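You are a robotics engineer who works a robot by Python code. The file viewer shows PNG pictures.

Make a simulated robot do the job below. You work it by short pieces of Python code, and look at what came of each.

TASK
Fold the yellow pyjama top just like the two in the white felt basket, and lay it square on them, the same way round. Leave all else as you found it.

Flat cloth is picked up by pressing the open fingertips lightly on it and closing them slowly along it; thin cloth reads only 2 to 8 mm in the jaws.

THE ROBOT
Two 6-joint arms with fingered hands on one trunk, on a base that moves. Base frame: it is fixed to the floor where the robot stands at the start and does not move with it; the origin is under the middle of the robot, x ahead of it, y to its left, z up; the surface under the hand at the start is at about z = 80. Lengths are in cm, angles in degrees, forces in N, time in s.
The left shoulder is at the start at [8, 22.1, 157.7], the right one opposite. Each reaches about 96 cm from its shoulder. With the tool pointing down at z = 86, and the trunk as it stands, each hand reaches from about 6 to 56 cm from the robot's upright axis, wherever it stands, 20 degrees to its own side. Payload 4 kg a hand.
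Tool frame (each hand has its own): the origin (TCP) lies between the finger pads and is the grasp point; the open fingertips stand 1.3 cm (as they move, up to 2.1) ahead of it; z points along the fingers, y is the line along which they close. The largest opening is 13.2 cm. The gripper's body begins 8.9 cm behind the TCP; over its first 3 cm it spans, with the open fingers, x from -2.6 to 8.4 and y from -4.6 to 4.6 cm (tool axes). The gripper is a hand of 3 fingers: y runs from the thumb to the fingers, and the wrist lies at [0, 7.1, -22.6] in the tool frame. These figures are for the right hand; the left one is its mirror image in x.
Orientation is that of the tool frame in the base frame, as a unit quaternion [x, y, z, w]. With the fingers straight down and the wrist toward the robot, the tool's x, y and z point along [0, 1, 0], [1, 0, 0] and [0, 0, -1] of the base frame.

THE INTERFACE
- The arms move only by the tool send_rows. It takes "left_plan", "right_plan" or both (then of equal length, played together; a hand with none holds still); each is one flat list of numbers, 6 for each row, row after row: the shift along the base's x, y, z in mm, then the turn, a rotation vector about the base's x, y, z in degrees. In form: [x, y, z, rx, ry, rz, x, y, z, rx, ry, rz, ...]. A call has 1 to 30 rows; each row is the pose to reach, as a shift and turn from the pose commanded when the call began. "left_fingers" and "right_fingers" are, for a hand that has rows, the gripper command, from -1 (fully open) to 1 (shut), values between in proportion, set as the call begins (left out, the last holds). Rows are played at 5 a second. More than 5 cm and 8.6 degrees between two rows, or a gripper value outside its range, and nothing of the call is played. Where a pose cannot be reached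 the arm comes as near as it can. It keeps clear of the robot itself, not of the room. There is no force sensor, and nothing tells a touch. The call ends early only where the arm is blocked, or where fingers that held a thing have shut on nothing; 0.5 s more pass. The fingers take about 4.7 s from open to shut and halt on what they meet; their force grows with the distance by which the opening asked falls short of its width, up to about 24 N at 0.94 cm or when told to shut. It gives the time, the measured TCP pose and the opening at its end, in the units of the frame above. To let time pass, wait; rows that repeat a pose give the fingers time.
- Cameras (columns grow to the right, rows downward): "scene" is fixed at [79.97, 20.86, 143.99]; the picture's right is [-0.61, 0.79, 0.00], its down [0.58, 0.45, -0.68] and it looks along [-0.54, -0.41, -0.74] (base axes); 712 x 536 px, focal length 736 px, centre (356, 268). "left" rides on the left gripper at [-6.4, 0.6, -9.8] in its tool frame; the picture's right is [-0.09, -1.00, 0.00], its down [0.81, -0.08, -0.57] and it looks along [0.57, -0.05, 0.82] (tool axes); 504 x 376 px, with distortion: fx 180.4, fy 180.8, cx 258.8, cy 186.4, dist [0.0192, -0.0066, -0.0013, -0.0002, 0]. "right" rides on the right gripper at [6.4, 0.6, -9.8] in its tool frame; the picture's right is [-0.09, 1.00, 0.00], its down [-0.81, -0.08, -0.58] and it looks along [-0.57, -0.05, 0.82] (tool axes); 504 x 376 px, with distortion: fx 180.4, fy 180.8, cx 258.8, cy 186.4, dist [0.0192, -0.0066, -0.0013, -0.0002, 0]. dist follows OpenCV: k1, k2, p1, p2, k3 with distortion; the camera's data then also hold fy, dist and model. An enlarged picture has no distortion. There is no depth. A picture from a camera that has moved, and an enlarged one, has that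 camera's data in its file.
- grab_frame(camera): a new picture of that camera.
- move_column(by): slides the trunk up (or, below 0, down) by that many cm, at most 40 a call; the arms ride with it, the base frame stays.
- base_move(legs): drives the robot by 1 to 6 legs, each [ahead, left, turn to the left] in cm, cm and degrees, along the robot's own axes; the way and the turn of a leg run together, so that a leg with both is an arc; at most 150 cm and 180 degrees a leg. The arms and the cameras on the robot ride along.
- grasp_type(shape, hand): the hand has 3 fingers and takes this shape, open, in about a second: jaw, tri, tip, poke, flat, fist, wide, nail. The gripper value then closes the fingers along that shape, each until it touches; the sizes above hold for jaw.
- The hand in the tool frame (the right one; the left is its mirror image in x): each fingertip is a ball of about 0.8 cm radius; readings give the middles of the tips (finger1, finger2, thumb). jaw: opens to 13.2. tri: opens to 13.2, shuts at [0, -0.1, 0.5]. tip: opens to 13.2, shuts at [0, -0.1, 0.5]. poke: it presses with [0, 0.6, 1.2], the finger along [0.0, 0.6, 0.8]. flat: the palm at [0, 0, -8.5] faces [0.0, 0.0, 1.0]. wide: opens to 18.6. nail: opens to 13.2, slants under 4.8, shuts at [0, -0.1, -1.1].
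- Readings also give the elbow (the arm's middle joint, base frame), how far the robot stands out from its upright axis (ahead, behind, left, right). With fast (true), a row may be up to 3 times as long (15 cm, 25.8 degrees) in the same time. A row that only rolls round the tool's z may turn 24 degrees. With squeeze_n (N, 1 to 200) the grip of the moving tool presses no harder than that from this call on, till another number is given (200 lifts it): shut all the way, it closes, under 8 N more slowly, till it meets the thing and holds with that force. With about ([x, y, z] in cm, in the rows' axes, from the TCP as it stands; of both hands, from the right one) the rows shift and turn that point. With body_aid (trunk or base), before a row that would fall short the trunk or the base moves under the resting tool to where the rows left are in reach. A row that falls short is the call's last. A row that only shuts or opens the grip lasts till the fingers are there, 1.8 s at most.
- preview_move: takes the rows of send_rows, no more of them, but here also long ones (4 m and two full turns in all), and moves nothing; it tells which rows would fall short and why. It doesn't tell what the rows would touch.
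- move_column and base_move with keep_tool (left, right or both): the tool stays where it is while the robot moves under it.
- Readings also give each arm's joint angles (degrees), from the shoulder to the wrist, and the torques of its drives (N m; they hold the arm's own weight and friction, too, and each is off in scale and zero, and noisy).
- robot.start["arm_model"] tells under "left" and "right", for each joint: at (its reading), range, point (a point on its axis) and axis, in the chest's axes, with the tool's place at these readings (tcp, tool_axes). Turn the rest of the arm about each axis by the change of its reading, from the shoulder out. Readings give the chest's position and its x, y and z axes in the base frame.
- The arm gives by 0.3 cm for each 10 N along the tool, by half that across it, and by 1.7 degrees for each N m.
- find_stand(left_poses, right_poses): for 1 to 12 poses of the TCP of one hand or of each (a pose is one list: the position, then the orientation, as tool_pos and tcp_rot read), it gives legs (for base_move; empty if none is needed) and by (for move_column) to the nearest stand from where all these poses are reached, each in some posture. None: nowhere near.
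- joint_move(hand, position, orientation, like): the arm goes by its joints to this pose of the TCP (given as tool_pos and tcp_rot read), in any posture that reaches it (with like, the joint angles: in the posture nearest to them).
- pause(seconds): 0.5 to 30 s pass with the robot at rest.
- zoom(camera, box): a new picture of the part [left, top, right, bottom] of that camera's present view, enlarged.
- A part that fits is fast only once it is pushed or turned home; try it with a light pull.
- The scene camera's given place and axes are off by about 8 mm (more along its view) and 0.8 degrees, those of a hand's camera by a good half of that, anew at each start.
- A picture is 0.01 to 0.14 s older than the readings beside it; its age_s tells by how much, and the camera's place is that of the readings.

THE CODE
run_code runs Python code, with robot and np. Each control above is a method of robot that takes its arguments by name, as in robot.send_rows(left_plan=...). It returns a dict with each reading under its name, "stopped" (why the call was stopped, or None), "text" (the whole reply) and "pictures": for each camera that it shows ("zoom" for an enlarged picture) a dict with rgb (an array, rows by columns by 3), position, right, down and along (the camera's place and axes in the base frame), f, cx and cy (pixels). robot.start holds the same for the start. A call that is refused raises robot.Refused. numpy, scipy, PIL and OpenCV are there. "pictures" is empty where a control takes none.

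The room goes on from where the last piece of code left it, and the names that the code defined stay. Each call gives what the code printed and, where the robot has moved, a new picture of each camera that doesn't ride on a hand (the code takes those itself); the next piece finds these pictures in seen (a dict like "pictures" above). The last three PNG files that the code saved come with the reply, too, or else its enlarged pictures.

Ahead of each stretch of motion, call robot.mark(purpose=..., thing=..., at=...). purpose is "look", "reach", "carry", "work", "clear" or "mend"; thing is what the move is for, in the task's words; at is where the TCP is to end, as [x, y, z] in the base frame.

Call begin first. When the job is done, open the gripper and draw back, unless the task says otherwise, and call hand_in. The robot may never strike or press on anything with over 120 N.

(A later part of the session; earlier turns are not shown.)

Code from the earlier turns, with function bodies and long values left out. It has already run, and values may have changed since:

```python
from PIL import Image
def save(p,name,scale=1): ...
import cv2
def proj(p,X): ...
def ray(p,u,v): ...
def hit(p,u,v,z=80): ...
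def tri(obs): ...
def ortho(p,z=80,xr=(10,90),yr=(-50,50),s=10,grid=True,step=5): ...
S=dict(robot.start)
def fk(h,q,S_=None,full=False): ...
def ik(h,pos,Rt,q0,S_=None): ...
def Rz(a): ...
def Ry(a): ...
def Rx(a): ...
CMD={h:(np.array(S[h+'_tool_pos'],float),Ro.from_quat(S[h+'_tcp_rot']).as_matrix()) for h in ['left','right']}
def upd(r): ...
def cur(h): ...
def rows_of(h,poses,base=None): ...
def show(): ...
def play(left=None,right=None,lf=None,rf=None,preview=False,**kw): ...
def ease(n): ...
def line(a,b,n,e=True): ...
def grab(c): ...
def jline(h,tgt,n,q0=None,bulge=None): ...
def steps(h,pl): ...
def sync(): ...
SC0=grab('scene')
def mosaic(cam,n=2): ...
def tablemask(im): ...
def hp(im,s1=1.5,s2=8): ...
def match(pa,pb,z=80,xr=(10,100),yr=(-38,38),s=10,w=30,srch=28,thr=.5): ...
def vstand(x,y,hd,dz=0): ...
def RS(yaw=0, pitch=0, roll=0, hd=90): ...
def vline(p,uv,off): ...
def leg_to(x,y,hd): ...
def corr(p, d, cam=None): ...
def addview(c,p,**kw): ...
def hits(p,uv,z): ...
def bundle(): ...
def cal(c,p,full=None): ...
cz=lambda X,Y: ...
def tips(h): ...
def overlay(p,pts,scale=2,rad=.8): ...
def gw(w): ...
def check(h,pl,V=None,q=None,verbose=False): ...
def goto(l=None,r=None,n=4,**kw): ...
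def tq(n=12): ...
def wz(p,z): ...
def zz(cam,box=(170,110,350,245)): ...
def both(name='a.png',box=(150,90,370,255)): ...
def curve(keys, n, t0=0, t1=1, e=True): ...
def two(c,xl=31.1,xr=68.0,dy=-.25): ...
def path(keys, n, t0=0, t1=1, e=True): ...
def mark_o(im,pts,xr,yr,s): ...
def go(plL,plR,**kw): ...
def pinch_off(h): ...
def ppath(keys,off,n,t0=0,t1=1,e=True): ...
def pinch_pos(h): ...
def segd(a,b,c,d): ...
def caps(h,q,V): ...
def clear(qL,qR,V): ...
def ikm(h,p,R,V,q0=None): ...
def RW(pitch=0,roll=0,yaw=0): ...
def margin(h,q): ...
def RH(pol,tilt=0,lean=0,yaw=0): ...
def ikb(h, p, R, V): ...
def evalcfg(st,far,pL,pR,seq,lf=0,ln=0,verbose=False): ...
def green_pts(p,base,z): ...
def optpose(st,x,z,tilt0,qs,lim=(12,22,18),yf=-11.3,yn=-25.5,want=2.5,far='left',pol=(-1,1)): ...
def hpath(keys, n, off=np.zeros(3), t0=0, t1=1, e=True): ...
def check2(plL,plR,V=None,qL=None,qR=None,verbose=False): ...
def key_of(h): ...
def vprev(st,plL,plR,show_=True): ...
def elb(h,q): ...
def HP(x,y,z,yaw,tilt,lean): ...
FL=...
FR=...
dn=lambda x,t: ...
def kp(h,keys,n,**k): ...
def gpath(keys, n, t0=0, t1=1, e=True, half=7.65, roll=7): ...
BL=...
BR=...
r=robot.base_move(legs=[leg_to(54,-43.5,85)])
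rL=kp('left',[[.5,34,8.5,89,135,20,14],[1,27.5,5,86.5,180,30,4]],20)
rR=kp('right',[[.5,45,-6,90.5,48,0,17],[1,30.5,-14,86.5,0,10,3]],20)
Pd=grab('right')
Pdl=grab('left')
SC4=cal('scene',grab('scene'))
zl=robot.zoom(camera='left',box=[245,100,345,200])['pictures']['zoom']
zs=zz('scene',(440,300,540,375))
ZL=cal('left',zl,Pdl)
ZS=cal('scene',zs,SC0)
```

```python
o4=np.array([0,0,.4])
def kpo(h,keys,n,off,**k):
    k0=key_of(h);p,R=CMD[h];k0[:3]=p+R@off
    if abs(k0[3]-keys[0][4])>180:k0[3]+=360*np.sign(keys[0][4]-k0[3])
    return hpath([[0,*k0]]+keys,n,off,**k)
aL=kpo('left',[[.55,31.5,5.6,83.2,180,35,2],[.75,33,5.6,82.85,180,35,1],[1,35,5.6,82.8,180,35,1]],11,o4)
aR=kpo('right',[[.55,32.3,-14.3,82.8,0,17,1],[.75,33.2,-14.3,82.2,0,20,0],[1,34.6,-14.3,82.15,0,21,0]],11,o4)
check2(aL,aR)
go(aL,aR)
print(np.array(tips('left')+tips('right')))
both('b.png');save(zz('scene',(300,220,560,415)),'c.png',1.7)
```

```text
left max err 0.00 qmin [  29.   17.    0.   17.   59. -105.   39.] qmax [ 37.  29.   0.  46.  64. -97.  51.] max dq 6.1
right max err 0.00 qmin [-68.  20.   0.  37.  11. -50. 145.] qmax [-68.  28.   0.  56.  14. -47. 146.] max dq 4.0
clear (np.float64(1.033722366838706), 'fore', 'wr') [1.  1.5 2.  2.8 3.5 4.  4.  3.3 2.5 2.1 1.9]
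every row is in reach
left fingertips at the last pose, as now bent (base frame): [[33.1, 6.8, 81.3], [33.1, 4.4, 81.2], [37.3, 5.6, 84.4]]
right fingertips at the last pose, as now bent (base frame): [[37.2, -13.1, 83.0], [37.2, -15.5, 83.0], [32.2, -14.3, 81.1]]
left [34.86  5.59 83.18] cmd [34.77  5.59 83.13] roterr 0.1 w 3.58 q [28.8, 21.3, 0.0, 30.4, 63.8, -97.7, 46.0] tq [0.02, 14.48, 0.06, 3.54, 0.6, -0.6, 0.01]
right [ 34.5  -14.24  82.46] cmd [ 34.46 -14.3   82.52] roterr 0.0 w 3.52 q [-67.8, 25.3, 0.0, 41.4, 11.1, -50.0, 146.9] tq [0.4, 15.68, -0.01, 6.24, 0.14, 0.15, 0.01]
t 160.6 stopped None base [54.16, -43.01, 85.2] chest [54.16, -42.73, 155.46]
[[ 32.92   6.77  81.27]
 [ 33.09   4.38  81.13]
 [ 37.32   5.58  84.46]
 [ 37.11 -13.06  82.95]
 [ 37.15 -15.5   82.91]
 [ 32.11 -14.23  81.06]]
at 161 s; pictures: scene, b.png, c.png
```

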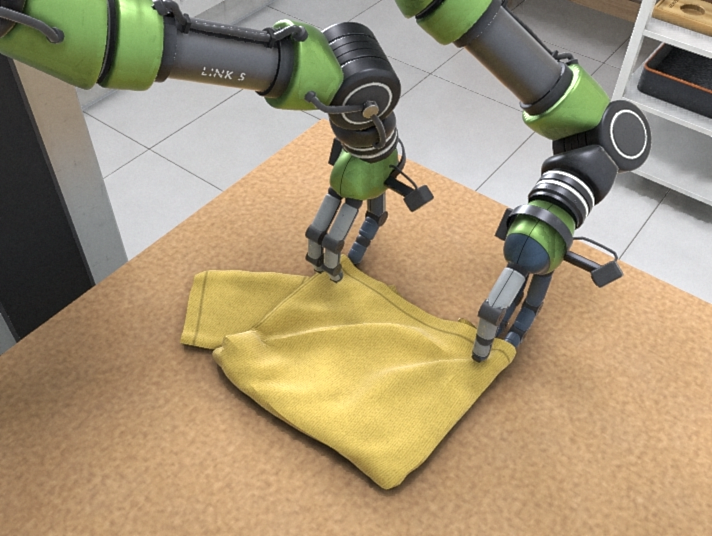

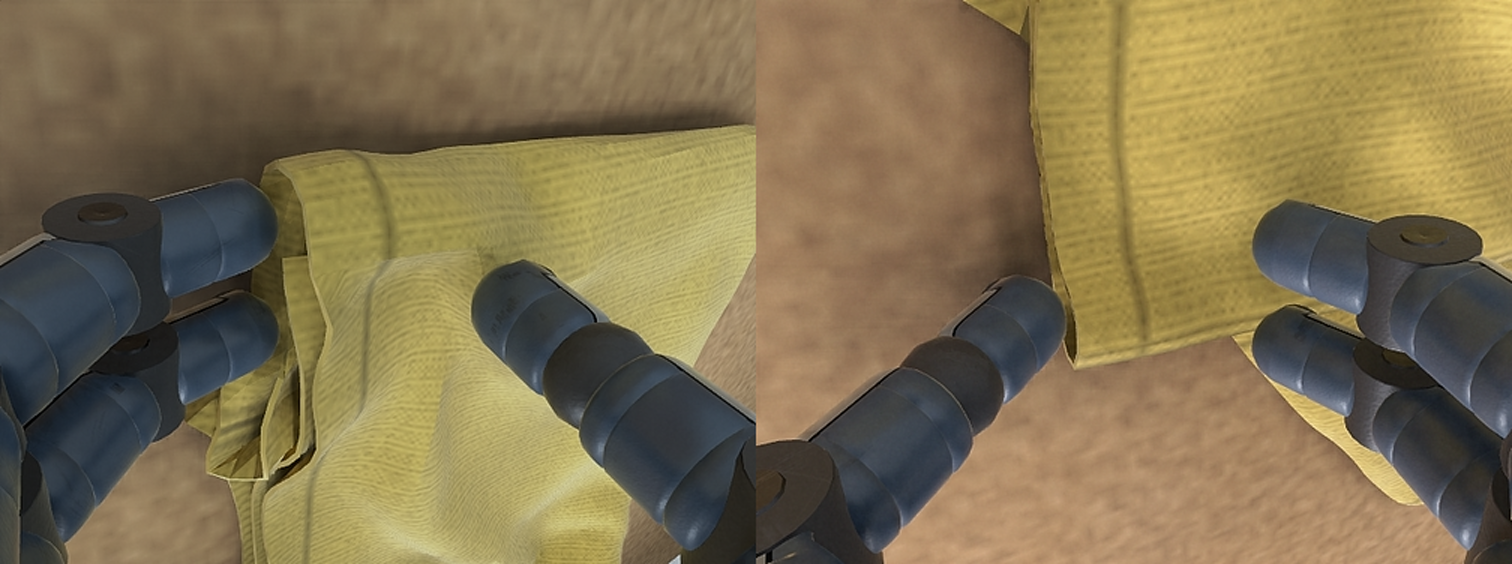

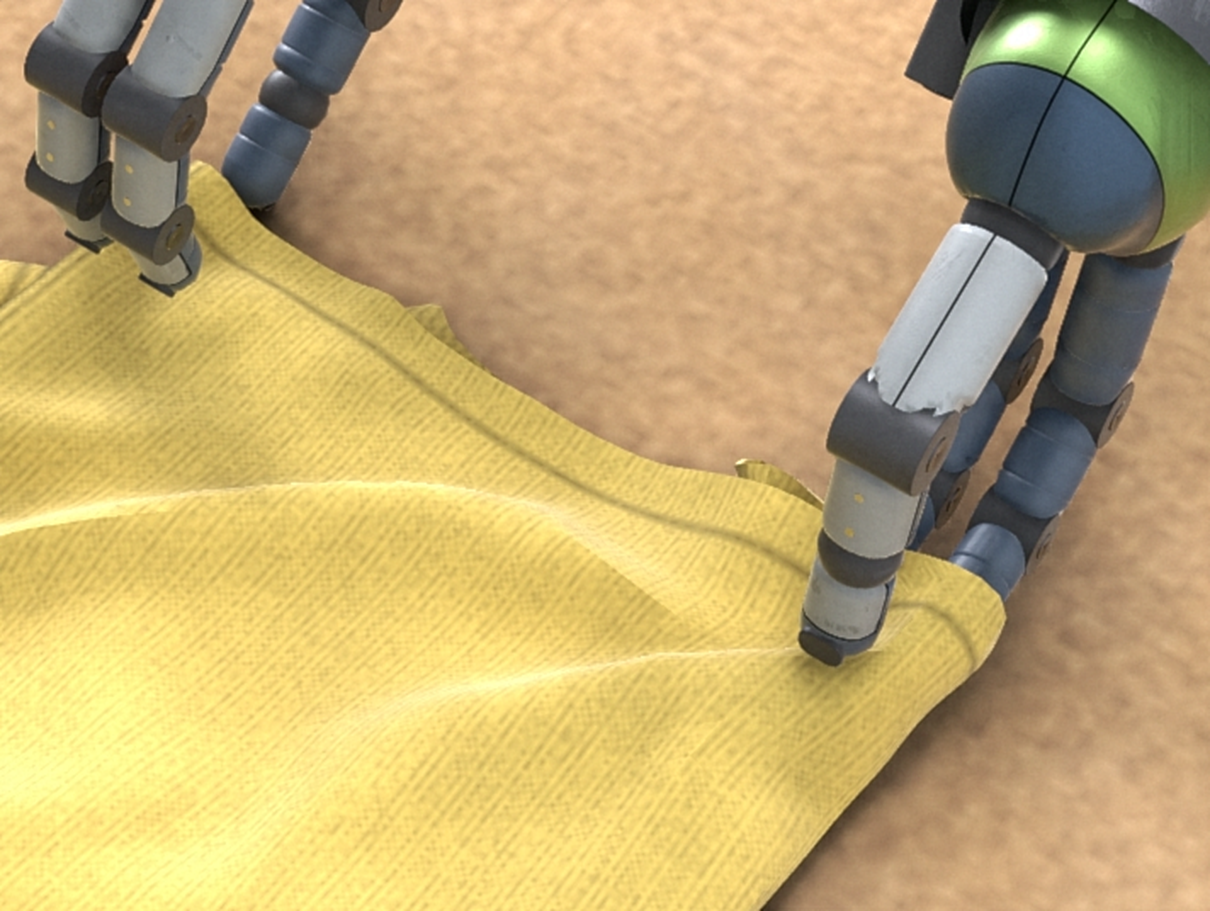

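```python
aL=kpo('left',[[1,35.5,5.6,82.7,180,35,1]],7,o4);aR=kpo('right',[[1,35.1,-14.3,81.8,0,21,0]],7,o4)
aL=[(p,R) for p,R in aL];
r=play(left=aL,right=aR,lf=1,rf=1,squeeze_n=10);show()
print(np.array(tips('left')+tips('right')));both('a.png')
if S['left_gripper_width']>.15 and S['right_gripper_width']>.1:
    aL=kpo('left',[[1,36,5.6,87,180,30,6]],6,o4);aR=kpo('right',[[1,35.8,-14.3,86.3,0,14,6]],6,o4)
    check2(aL,aR);go(aL,aR)
    both('b.png',(100,40,400,265));save(zz('scene',(280,200,560,415)),'c.png',1.7)
```

```text
left [35.37  5.56 83.07] cmd [35.27  5.59 83.03] roterr 0.1 w 0.0 q [28.2, 21.0, 0.0, 30.7, 64.2, -97.3, 46.1] tq [-0.63, 13.61, 0.05, 3.93, 0.78, -0.57, 0.08]
right [ 35.01 -14.28  82.13] cmd [ 34.96 -14.3   82.17] roterr 0.0 w 0.0 q [-67.6, 24.6, 0.0, 41.9, 11.2, -49.9, 146.6] tq [0.2, 14.91, -0.09, 6.04, 0.21, 0.2, -0.04]
t 164.5 stopped None base [54.16, -43.01, 85.2] chest [54.18, -42.74, 155.46]
[[ 35.25   6.82  82.3 ]
 [ 35.3    4.39  82.11]
 [ 36.29   5.65  83.1 ]
 [ 35.42 -13.05  81.68]
 [ 35.52 -15.53  81.8 ]
 [ 34.93 -14.32  81.59]]
at 165 s; pictures: scene, a.png
```

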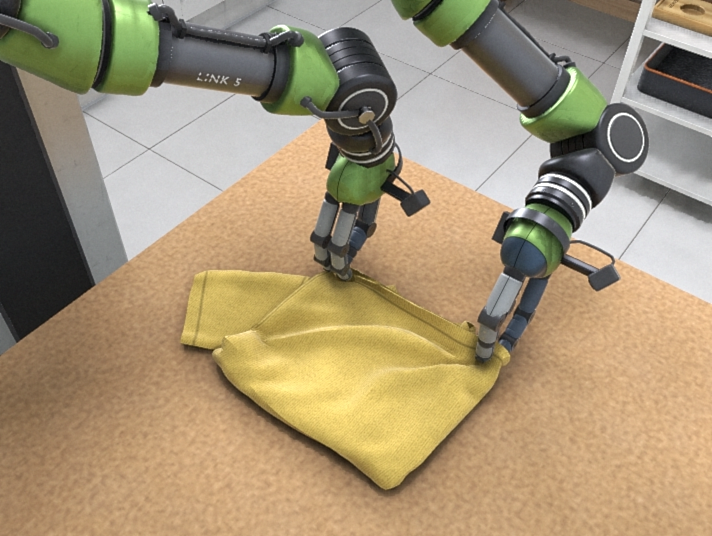

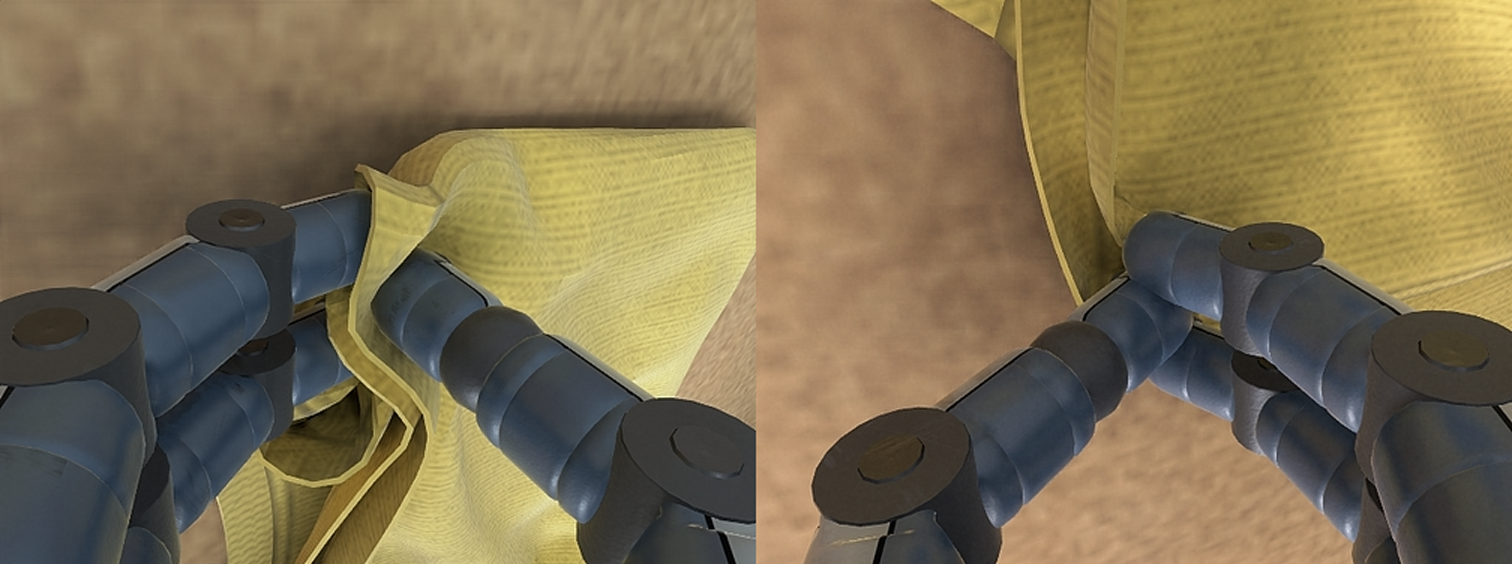

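```python
save(zz('scene',(290,220,400,302)),'a.png',1.5);save(zz('right',(215,130,305,200)),'b.png',2)
a=zz('left',(230,230,330,330));save(a,'c.png',2)
```

```text
at 165 s; pictures: a.png, b.png, c.png
```

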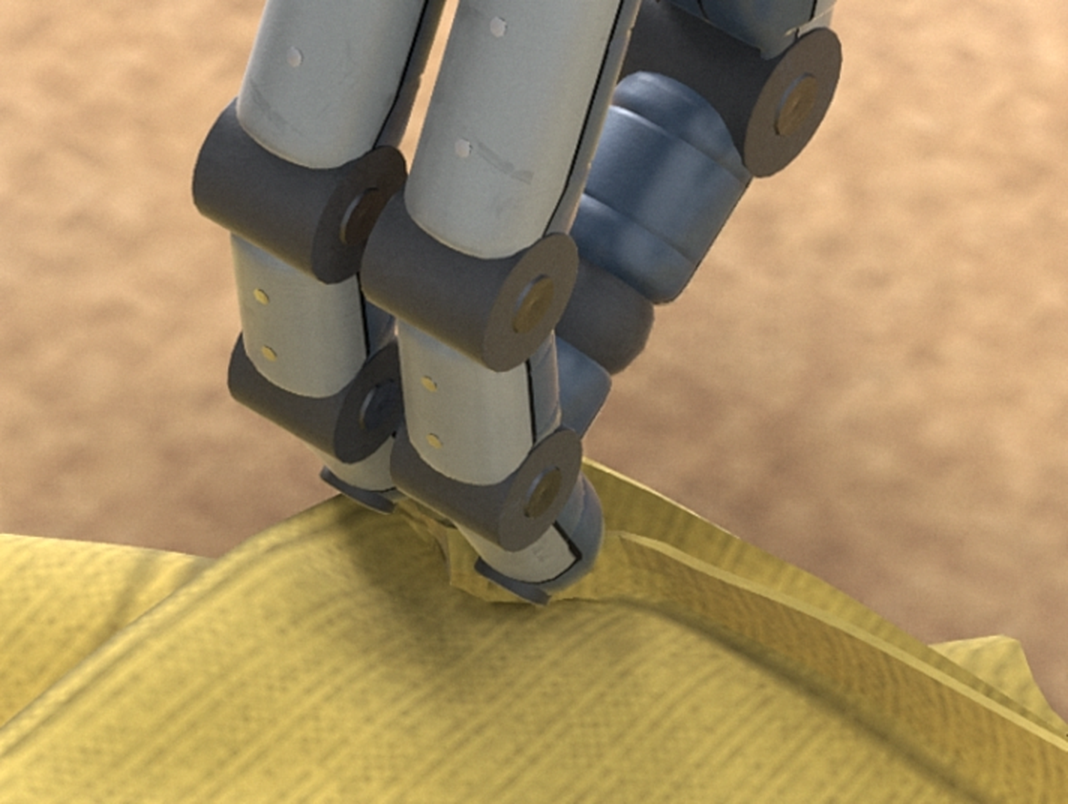

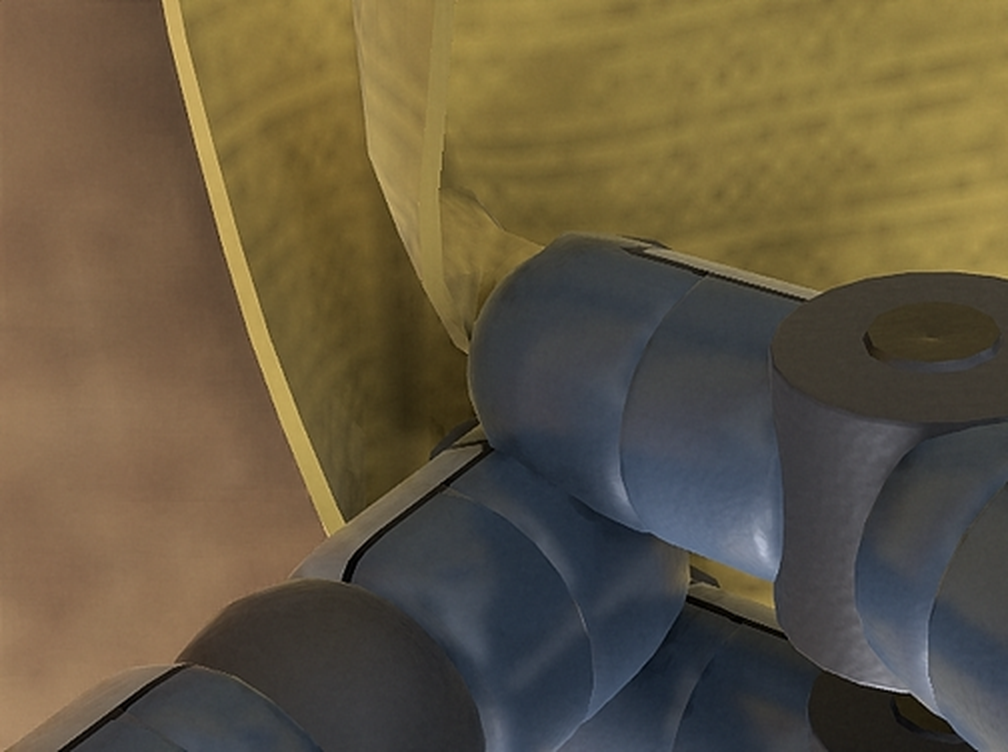

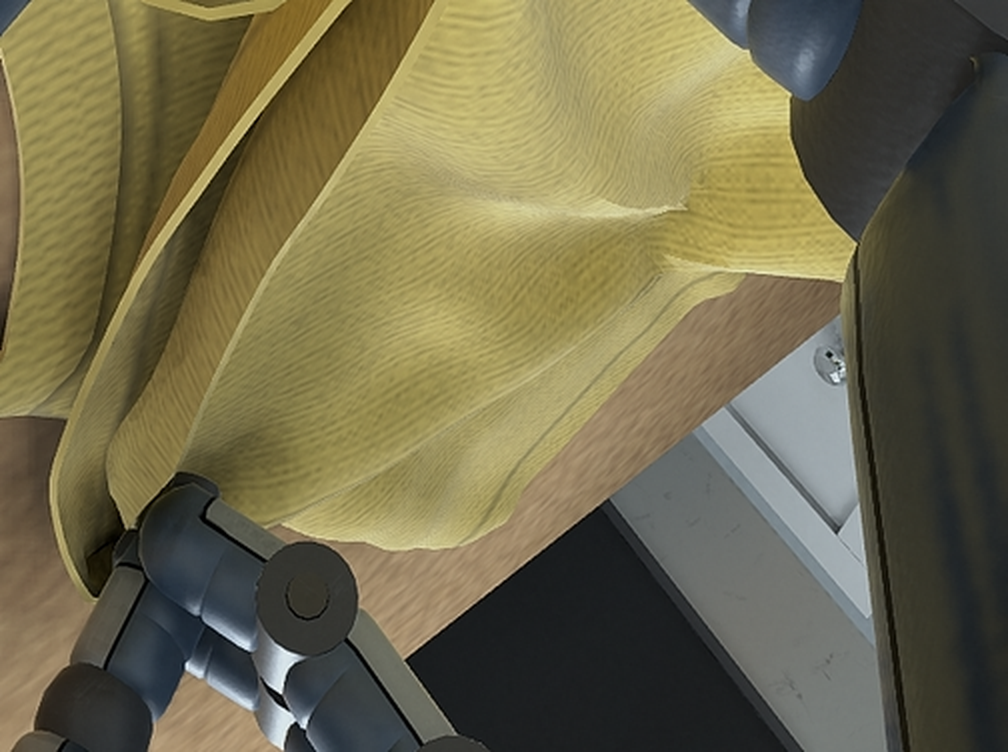

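```python
qL=np.array(S['left_joint angles']);qR=np.array(S['right_joint angles'])
for x in (33.3,36.3):
  for tl in (28,35,40):
    for ln,yw in ((0,0),(-8,0),(0,15),(-6,15),(8,0)):
        p,R=hpath([[0,x,-14.3,82.7,yw,tl,ln],[1,x,-14.3,82.7,yw,tl,ln]],1,o4)[0]
        q,e=ik('right',p,R,qR);print(x,tl,ln,yw,q.round(),round(e,2),[round(c,1) if not isinstance(c,str) else c for c in clear(qL,q,S)])
```

```text
33.3 28 0 0 [-70.  41.   0.  12.   8. -42. 149.] 0.29 [np.float64(-2.1), 'fore', 'wr']
33.3 28 -8 0 [-67.  42.   0.  12.  16. -45. 145.] 1.08 [np.float64(-2.6), 'fore', 'wr']
33.3 28 0 15 [-68.  42.   0.  12.  19. -48. 128.] 0.86 [np.float64(-2.6), 'fore', 'wr']
33.3 28 -6 15 [-66.  42.   0.  12.  24. -50. 126.] 1.5 [np.float64(-2.6), 'fore', 'wr']
33.3 28 8 0 [-73.  34.   0.  25.  -1. -46. 154.] 0.0 [np.float64(-0.3), 'fore', 'wr']
33.3 35 0 0 [-71.  42.   0.  12.   4. -45. 153.] 1.94 [np.float64(-2.3), 'fore', 'wr']
33.3 35 -8 0 [-68.  42.   0.  12.  11. -47. 150.] 2.65 [np.float64(-3.2), 'fore', 'wr']
33.3 35 0 15 [-69.  42.   0.  12.  14. -51. 133.] 2.48 [np.float64(-3.0), 'fore', 'wr']
33.3 35 -6 15 [-67.  42.   0.  12.  19. -52. 132.] 3.04 [np.float64(-3.3), 'fore', 'wr']
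33.3 35 8 0 [-74.  41.   0.  12.  -5. -44. 156.] 1.35 [np.float64(-0.6), 'fore', 'wr']
33.3 40 0 0 [-72.  42.   0.  12.   1. -48. 155.] 3.15 [np.float64(-2.4), 'fore', 'wr']
33.3 40 -8 0 [-69.  43.   0.  12.   8. -49. 153.] 3.82 [np.float64(-3.5), 'fore', 'wr']
33.3 40 0 15 [-70.  42.   0.  12.  11. -52. 136.] 3.67 [np.float64(-3.2), 'fore', 'wr']
33.3 40 -6 15 [-68.  43.   0.  12.  16. -54. 135.] 4.19 [np.float64(-3.7), 'fore', 'wr']
33.3 40 8 0 [-74.  41.   0.  12.  -6. -46. 157.] 2.57 [np.float64(-0.7), 'fore', 'wr']
36.3 28 0 0 [-68.  29.   0.  36.   7. -54. 150.] 0.0 [np.float64(-0.2), 'fore', 'wr']
36.3 28 -8 0 [-65.  35.   0.  24.  15. -52. 146.] 0.0 [np.float64(-1.0), 'fore', 'wr']
36.3 28 0 15 [-66.  33.   0.  28.  16. -57. 130.] 0.0 [np.float64(-1.0), 'fore', 'wr']
36.3 28 -6 15 [-64.  41.   0.  12.  23. -52. 126.] 0.17 [np.float64(-1.0), 'fore', 'wr']
36.3 28 8 0 [-71.  25.   0.  42.  -1. -53. 152.] 0.0 [np.float64(1.2), 'fore', 'wr']
36.3 35 0 0 [-70.  41.   0.  12.   3. -47. 152.] 0.55 [np.float64(-1.4), 'fore', 'wr']
36.3 35 -8 0 [-66.  41.   0.  12.  11. -49. 149.] 1.3 [np.float64(-1.9), 'fore', 'wr']
36.3 35 0 15 [-68.  41.   0.  12.  13. -53. 132.] 1.11 [np.float64(-1.9), 'fore', 'wr']
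36.3 35 -6 15 [-66.  41.   0.  12.  18. -54. 131.] 1.71 [np.float64(-1.9), 'fore', 'wr']
36.3 35 8 0 [-73.  37.   0.  18.  -5. -48. 156.] 0.0 [np.float64(0.3), 'fore', 'wr']
36.3 40 0 0 [-70.  41.   0.  12.   1. -50. 154.] 1.77 [np.float64(-1.5), 'fore', 'wr']
36.3 40 -8 0 [-67.  42.   0.  12.   8. -51. 152.] 2.47 [np.float64(-2.3), 'fore', 'wr']
36.3 40 0 15 [-69.  41.   0.  12.  11. -54. 135.] 2.3 [np.float64(-2.1), 'fore', 'wr']
36.3 40 -6 15 [-67.  42.   0.  12.  15. -56. 134.] 2.85 [np.float64(-2.4), 'fore', 'wr']
36.3 40 8 0 [-73.  40.   0.  12.  -7. -48. 157.] 1.17 [np.float64(0.2), 'fore', 'wr']
at 165 s; pictures: none, as the robot has not moved
```

```python
aL=kpo('left',[[.3,35.5,5.6,83.2,180,35,1],[1,35.3,5.4,87.3,180,32,4]],10,o4,e=False)
aR=kpo('right',[[.35,34.6,-14.3,82.4,0,20,1],[1,33,-15,85,8,12,4]],10,o4,e=False)
check2(aL,aR);go(aL,aR,rf=gw(3.6))
Pe=grab('right');Pel=grab('left')
Image.fromarray(np.hstack([Pel['rgb'],Pe['rgb']])).resize((1512,564)).save('b.png')
SC5=cal('scene',grab('scene'));save(zz('scene',(280,200,560,415)),'c.png',1.7)
Image.fromarray(ortho(cal('right',Pe),81,(27,45),(-24,-6),45)).save('a.png')
```

```text
left max err 0.00 qmin [  28.    9.    0.   28.   64. -101.   45.] qmax [ 28.  23.   0.  59.  66. -97.  59.] max dq 4.5
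right max err 0.00 qmin [-68.  17.   0.  41.  11. -53. 136.] qmax [-67.  25.   0.  59.  18. -50. 146.] max dq 2.7
clear (np.float64(-1.5010960725031435), 'fore', 'wr') [ 1.8  1.6  1.3  0.9  0.3 -0.2 -0.7 -1.1 -1.3 -1.5]
every row is in reach
left fingertips at the last pose, as now bent (base frame): [[35.1, 6.6, 87.0], [35.1, 4.2, 86.7], [36.2, 5.4, 87.7]]
right fingertips at the last pose, as now bent (base frame): [[33.1, -13.7, 84.9], [33.6, -16.1, 84.9], [32.9, -15.0, 85.0]]
left [35.2   5.37 87.72] cmd [35.09  5.37 87.64] roterr 0.2 w 0.0 q [28.2, 8.8, 0.0, 60.1, 65.7, -101.2, 59.7] tq [-0.02, 12.14, 0.06, 5.34, 0.89, -0.54, 0.07]
right [ 33.01 -15.    85.37] cmd [ 32.92 -15.03  85.39] roterr 0.3 w 3.65 q [-68.2, 17.0, 0.0, 59.5, 17.1, -53.6, 136.5] tq [0.4, 13.8, -0.18, 6.77, 0.27, 0.38, -0.07]
t 167.1 stopped None base [54.16, -43.01, 85.2] chest [54.2, -42.78, 155.46]
at 167 s; pictures: scene, b.png, c.png, a.png
```

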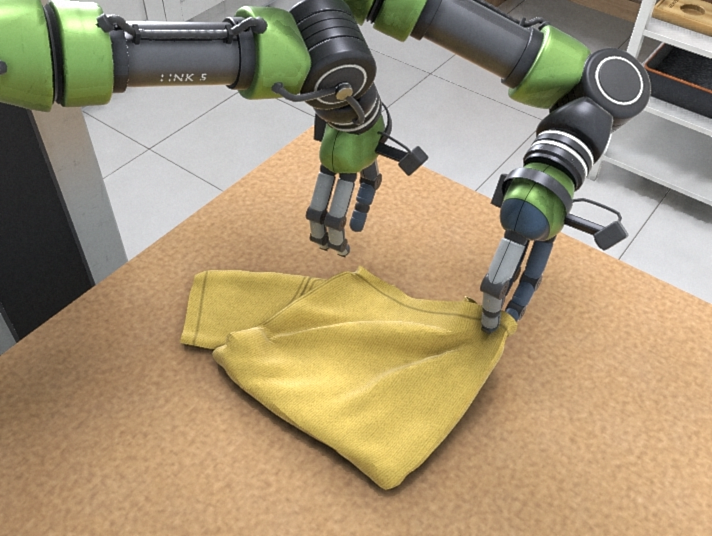

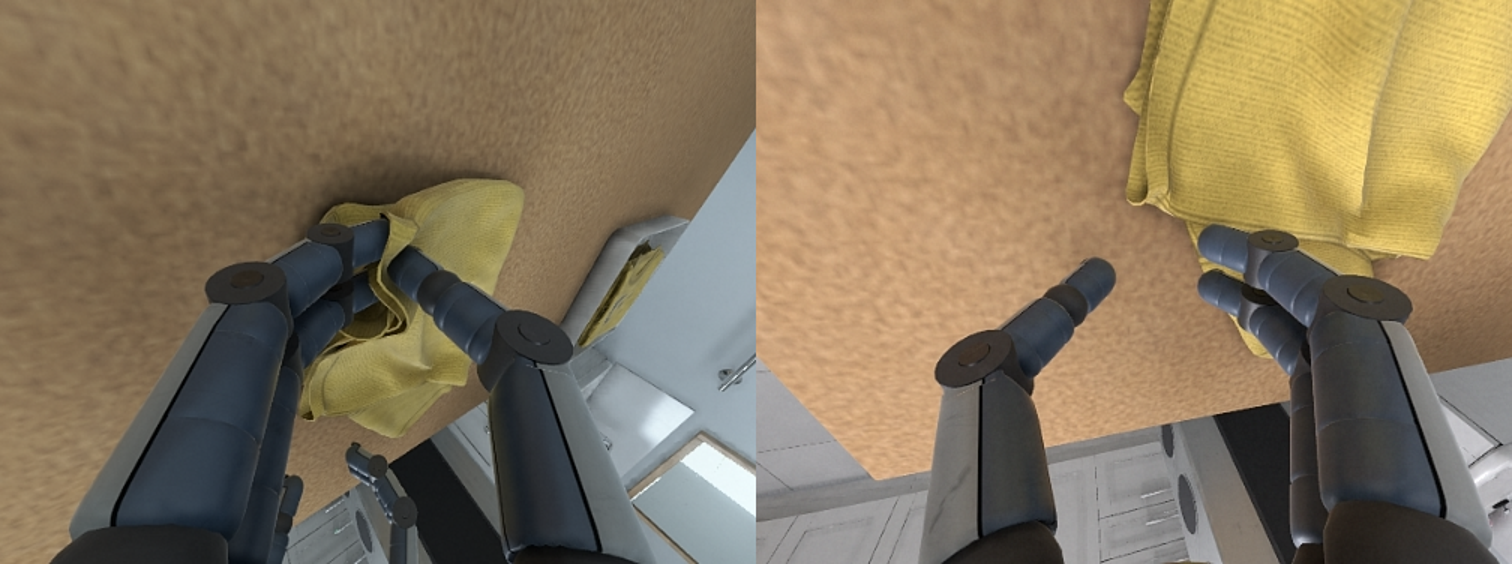

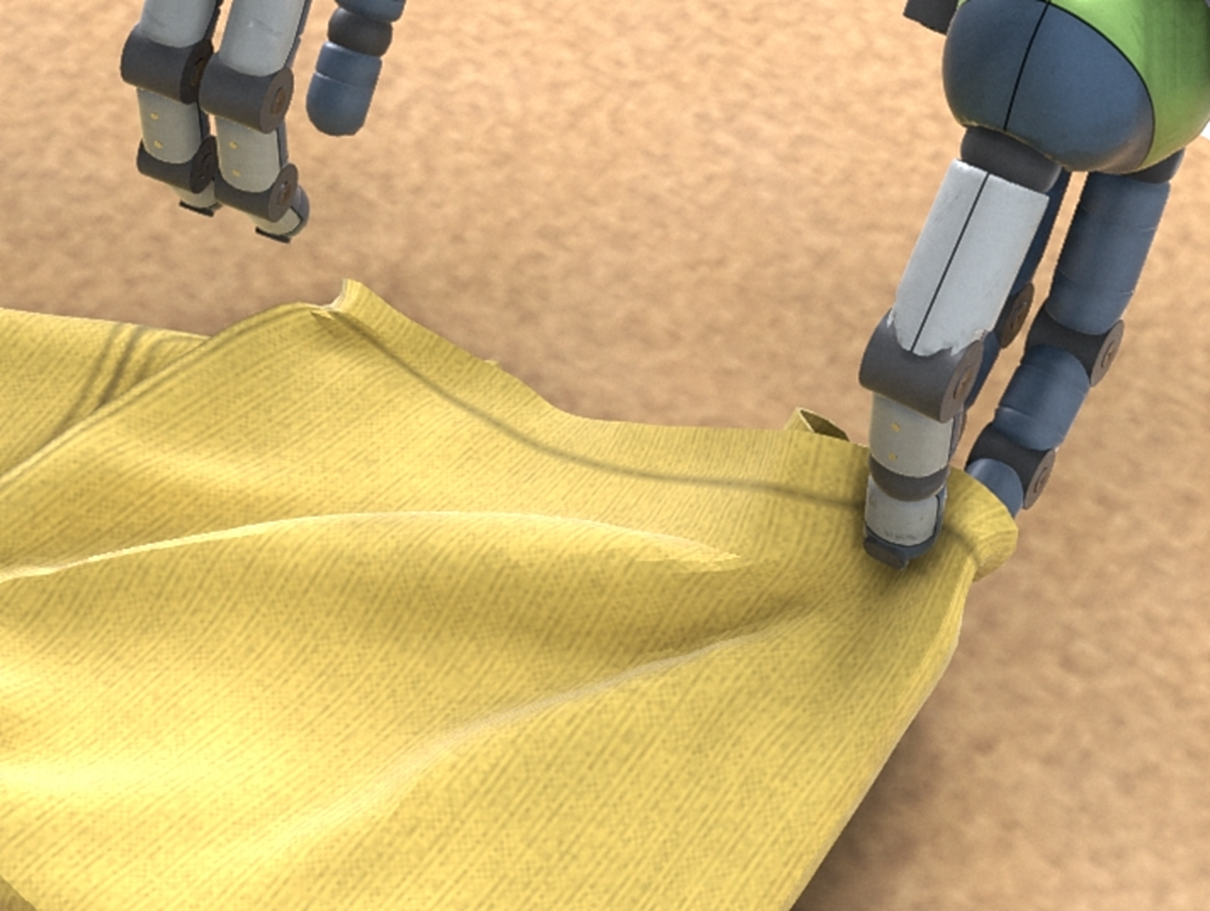

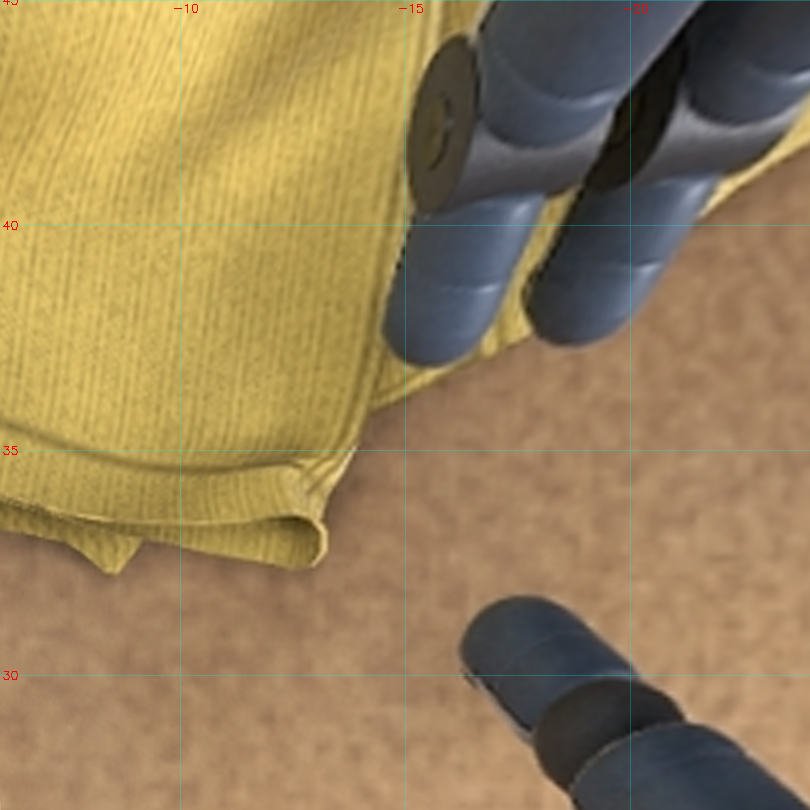

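```python
sc=grab('scene');save(sc,'s.png',1.5)
a=grab('left');b=grab('right')
Image.fromarray(cv2.resize(np.hstack([a['rgb'],b['rgb']]),None,fx=1.6,fy=1.6,interpolation=cv2.INTER_CUBIC)).save('h.png')
z=zz('scene',(230,130,530,355));save(z,'z.png',1.5)
print({k:v for k,v in S.items() if k not in('pictures','text')})
print(BL,BR)
print(FL,FR)
```

```text
{'stopped': None, 't': 167.1, 'left_tool_pos': [35.2, 5.37, 87.72], 'left_tcp_rot': [0.685, -0.673, 0.172, -0.218], 'left_gripper_width': 0.0, 'left_shape': 'jaw', 'left_fingertips': [[-1.25, 0.54, 0.58], [1.18, 0.61, 0.73], [-0.08, -0.77, 0.5]], 'left_joint angles': [28.2, 8.8, 0.0, 60.1, 65.7, -101.2, 59.7], 'left_joint torques': [-0.02, 12.14, 0.06, 5.34, 0.89, -0.54, 0.07], 'left_elbow': [29.4, -24.4, 119.0], 'right_tool_pos': [33.01, -15.0, 85.37], 'right_tcp_rot': [0.649, 0.753, 0.097, 0.056], 'right_gripper_width': 3.65, 'right_shape': 'jaw', 'right_fingertips': [[1.2, 2.63, 0.48], [-1.19, 2.64, 0.51], [0.0, -2.69, 0.45]], 'right_joint angles': [-68.2, 17.0, 0.0, 59.5, 17.1, -53.6, 136.5], 'right_joint torques': [0.4, 13.8, -0.18, 6.77, 0.27, 0.38, -0.07], 'right_elbow': [64.1, -30.4, 120.7], 'trunk travel left (down, up)': [-80.7, 3.3], 'robot x, y, heading': [54.16, -43.01, 85.2], 'stands out': [54.0, 29.0, 47.0, 31.0], 'chest position': [54.2, -42.78, 155.46], 'chest axes': [[0.0876, 0.9962, -0.0016], [-0.9962, 0.0876, -0.0015], [-0.0013, 0.0017, 1.0]], 'arm_model': {'left': {'at': [-4.99, 31.34, 0.0, 43.12, 3.51, -114.18, 5.26], 'range': [[-107.0, 107.0], [-66.0, 124.0], [0.0, 0.0], [2.0, 147.0], [-164.0, 164.0], [-115.0, 115.0], [-172.0, 172.0]], 'point': [[7.48, 22.1, 10.4], [7.51, 22.1, 0.04], [13.37, 21.59, -9.56], [30.26, 20.12, -29.95], [39.77, 19.29, -36.51], [62.11, 17.34, -42.67], [57.64, 17.34, -48.06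]], 'axis': [[-0.0031, 0.0001, 1.0], [-0.087, -0.9962, -0.0002], [0.0, 0.0, 0.0], [-0.087, -0.9962, -0.0002], [-0.9606, 0.0838, 0.265], [-0.0706, -0.9958, 0.0589], [0.6387, 0.0002, 0.7695]], 'slides': [False, False, False, False, False, False, False], 'tcp': [55.16, 17.34, -65.27], 'tool_axes': [[0.0001, 1.0, -0.0003], [1.0, -0.0001, 0.0053], [0.0053, -0.0003, -1.0]]}, 'right': {'at': [-0.82, 24.94, 0.0, 49.82, 0.54, -114.64, 0.89], 'range': [[-107.0, 107.0], [-66.0, 124.0], [0.0, 0.0], [2.0, 147.0], [-164.0, 164.0], [-115.0, 115.0], [-172.0, 172.0]], 'point': [[7.48, -22.06, 10.4], [7.51, -22.07, 0.04], [12.28, -22.0, -10.15], [26.86, -21.79, -32.3], [36.44, -21.66, -38.81], [58.9, -21.34, -44.86], [54.42, -21.34, -50.24]], 'axis': [[0.0031, -0.0001, -1.0], [0.0143, -0.9999, 0.0002], [0.0, 0.0, 0.0], [0.0143, -0.9999, 0.0002], [0.9655, 0.0138, -0.2599], [0.0119, -0.9999, -0.009], [-0.6389, -0.0007, -0.7693]], 'slides': [False, False, False, False, False, False, False], 'tcp': [51.94, -21.36, -67.45], 'tool_axes': [[0.0001, 1.0, -0.0009], [1.0, -0.0001, 0.005], [0.005, -0.0009, -1.0]]}}, "right joints allow a turn about the tool's z of": [20.0, -40.0], 'cut short': 'leg 1', "left joints allow a turn about the tool's z of": [40.0, -50.0]}
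[[0, 33.5, 5, 82.6, 180, 35, 2], [0.1, 34, 5, 86.5, 180, 30, 6], [0.3, 41, 5, 94, 180, 20, 14], [0.5, 53, 5, 97.5, 180, 5, 18], [0.72, 64, 5, 94, 180, -6, 18], [0.9, 71, 5, 87, 180, -12, 16], [1, 72.5, 5, 83.3, 180, -14, 15]] [[0, 35, -14, 81.3, 0, 0, 0], [0.1, 35.5, -14, 85.5, 0, 0, 6], [0.3, 41.5, -14, 93.5, 0, -2, 12], [0.5, 53, -14, 97.5, 0, -6, 16], [0.72, 64, -14, 94, 0, -12, 12], [0.9, 70.5, -14, 87, 0, -18, 4], [1, 72, -14, 83.3, 0, -20, 2]]
[[0, 67.1, -11.4, 81.1, 180, -1.5, 0], [0.1, 66.7, -11.4, 85, 180, 4, -2], [0.3, 61.5, -11.4, 92.8, 180, 12, 0], [0.5, 51, -11.6, 96.6, 180, 22, 2], [0.72, 39.8, -11.8, 94, 180, 30, 0], [0.9, 33.7, -11.9, 87.8, 180, 33, -3], [1, 32, -11.9, 84.3, 180, 33, -3]] [[0, 68.1, -25.2, 81.1, -4, 0, 0.5], [0.1, 67.6, -25.2, 85, -5, 3, 6], [0.3, 62.2, -25.2, 92.8, -5, 9, 12], [0.5, 51.4, -25.4, 96.6, -3, 15, 13], [0.72, 40, -25.599999999999998, 94, 0, 17, 7], [0.9, 33.7, -25.7, 87.8, 0, 17, 2], [1, 32, -25.7, 84.3, 0, 17, 0]]
at 167 s; pictures: s.png, h.png, z.png
```

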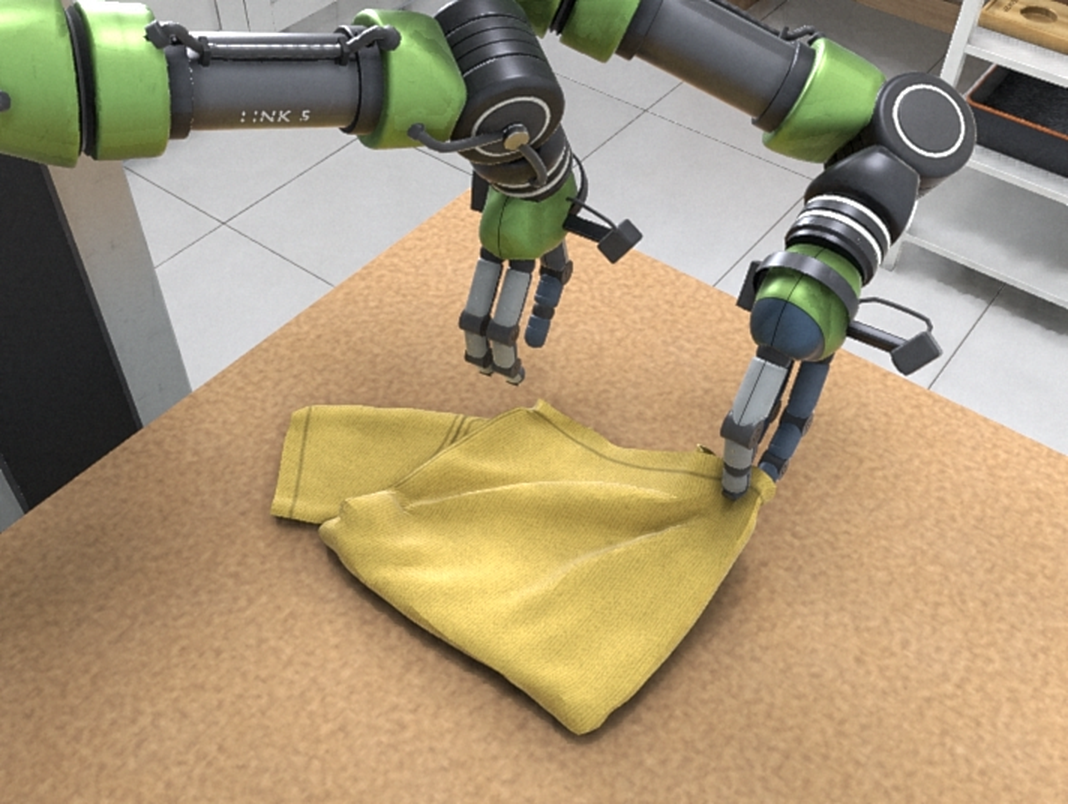

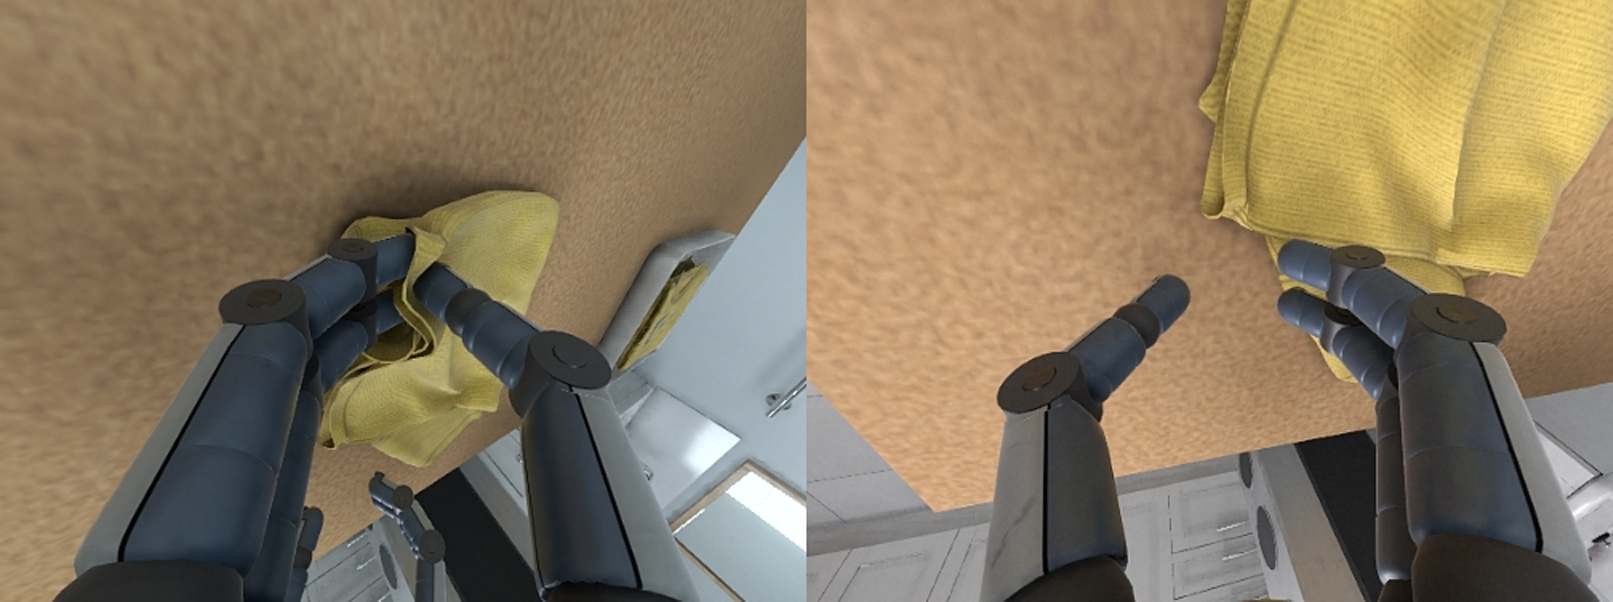

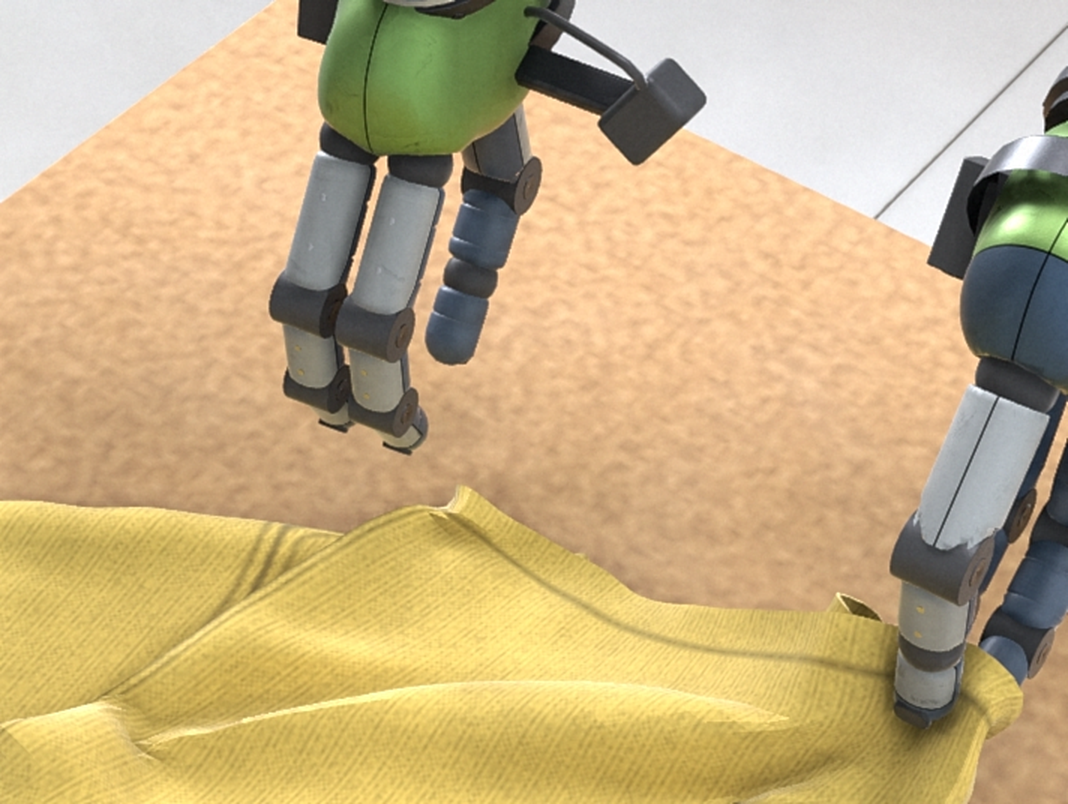

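```python
zr=zz('right',(200,40,400,220));save(zr,'zr.png',1.8)
pr=cal('right',grab('right'))
xr=(26,60);yr=(-30,12)
o1=ortho(pr,81,xr,yr,20)
ps=cal('scene',grab('scene'))
o2=ortho(ps,81,xr,yr,20)
Image.fromarray(np.hstack([o1,o2])).save('o.png')
zl=zz('left',(170,110,370,300));save(zl,'zl.png',1.8)
```

```text
at 167 s; pictures: zr.png, o.png, zl.png
```

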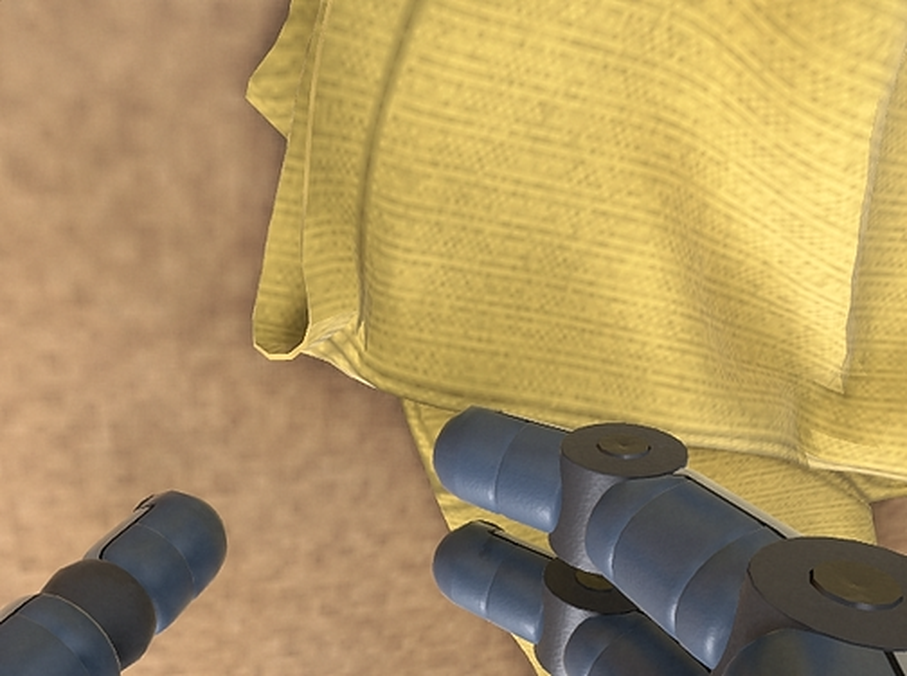

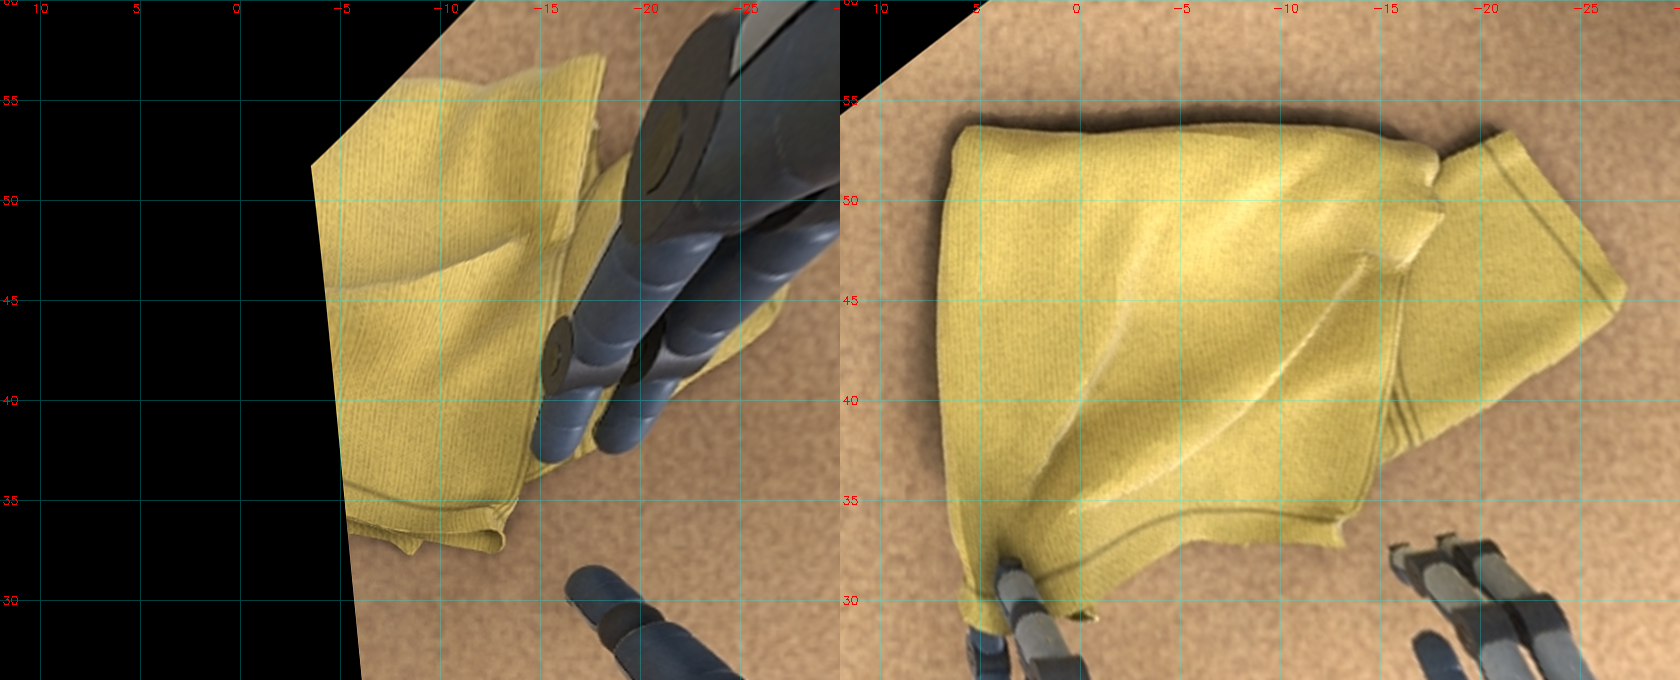

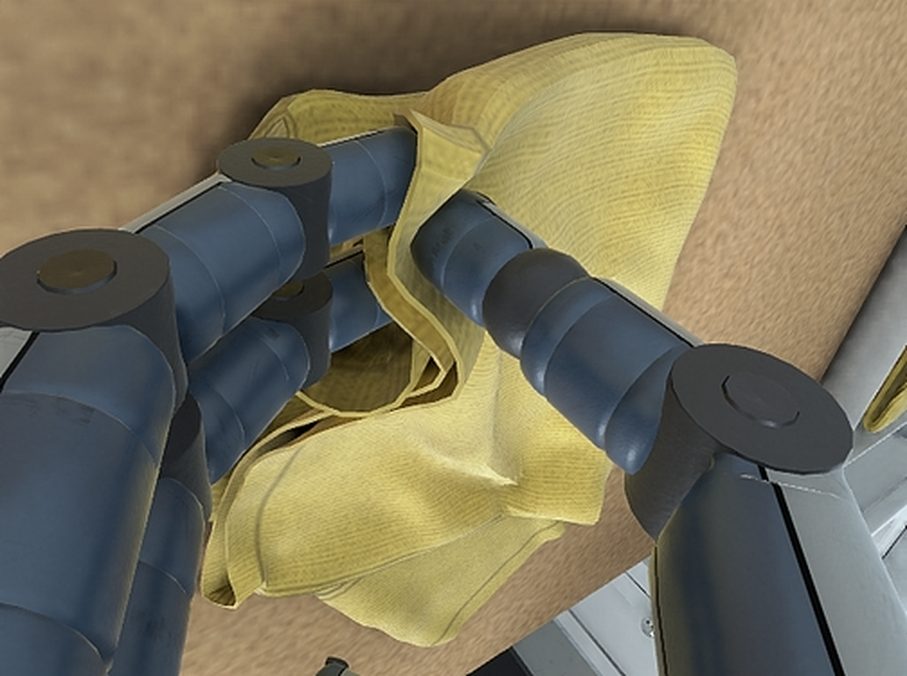

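```python
zr2=zz('right',(235,85,325,165));save(zr2,'zr.png',1.8)
zl2=zz('left',(185,220,265,300));save(zl2,'zl.png',1.8)
zs2=zz('scene',(310,235,430,325));save(zs2,'zs.png',1.3)
print(zr2['rgb'].shape,zl2['rgb'].shape,zs2['rgb'].shape)
```

```text
(376, 504, 3) (376, 504, 3) (536, 712, 3)
at 167 s; pictures: zr.png, zl.png, zs.png
```

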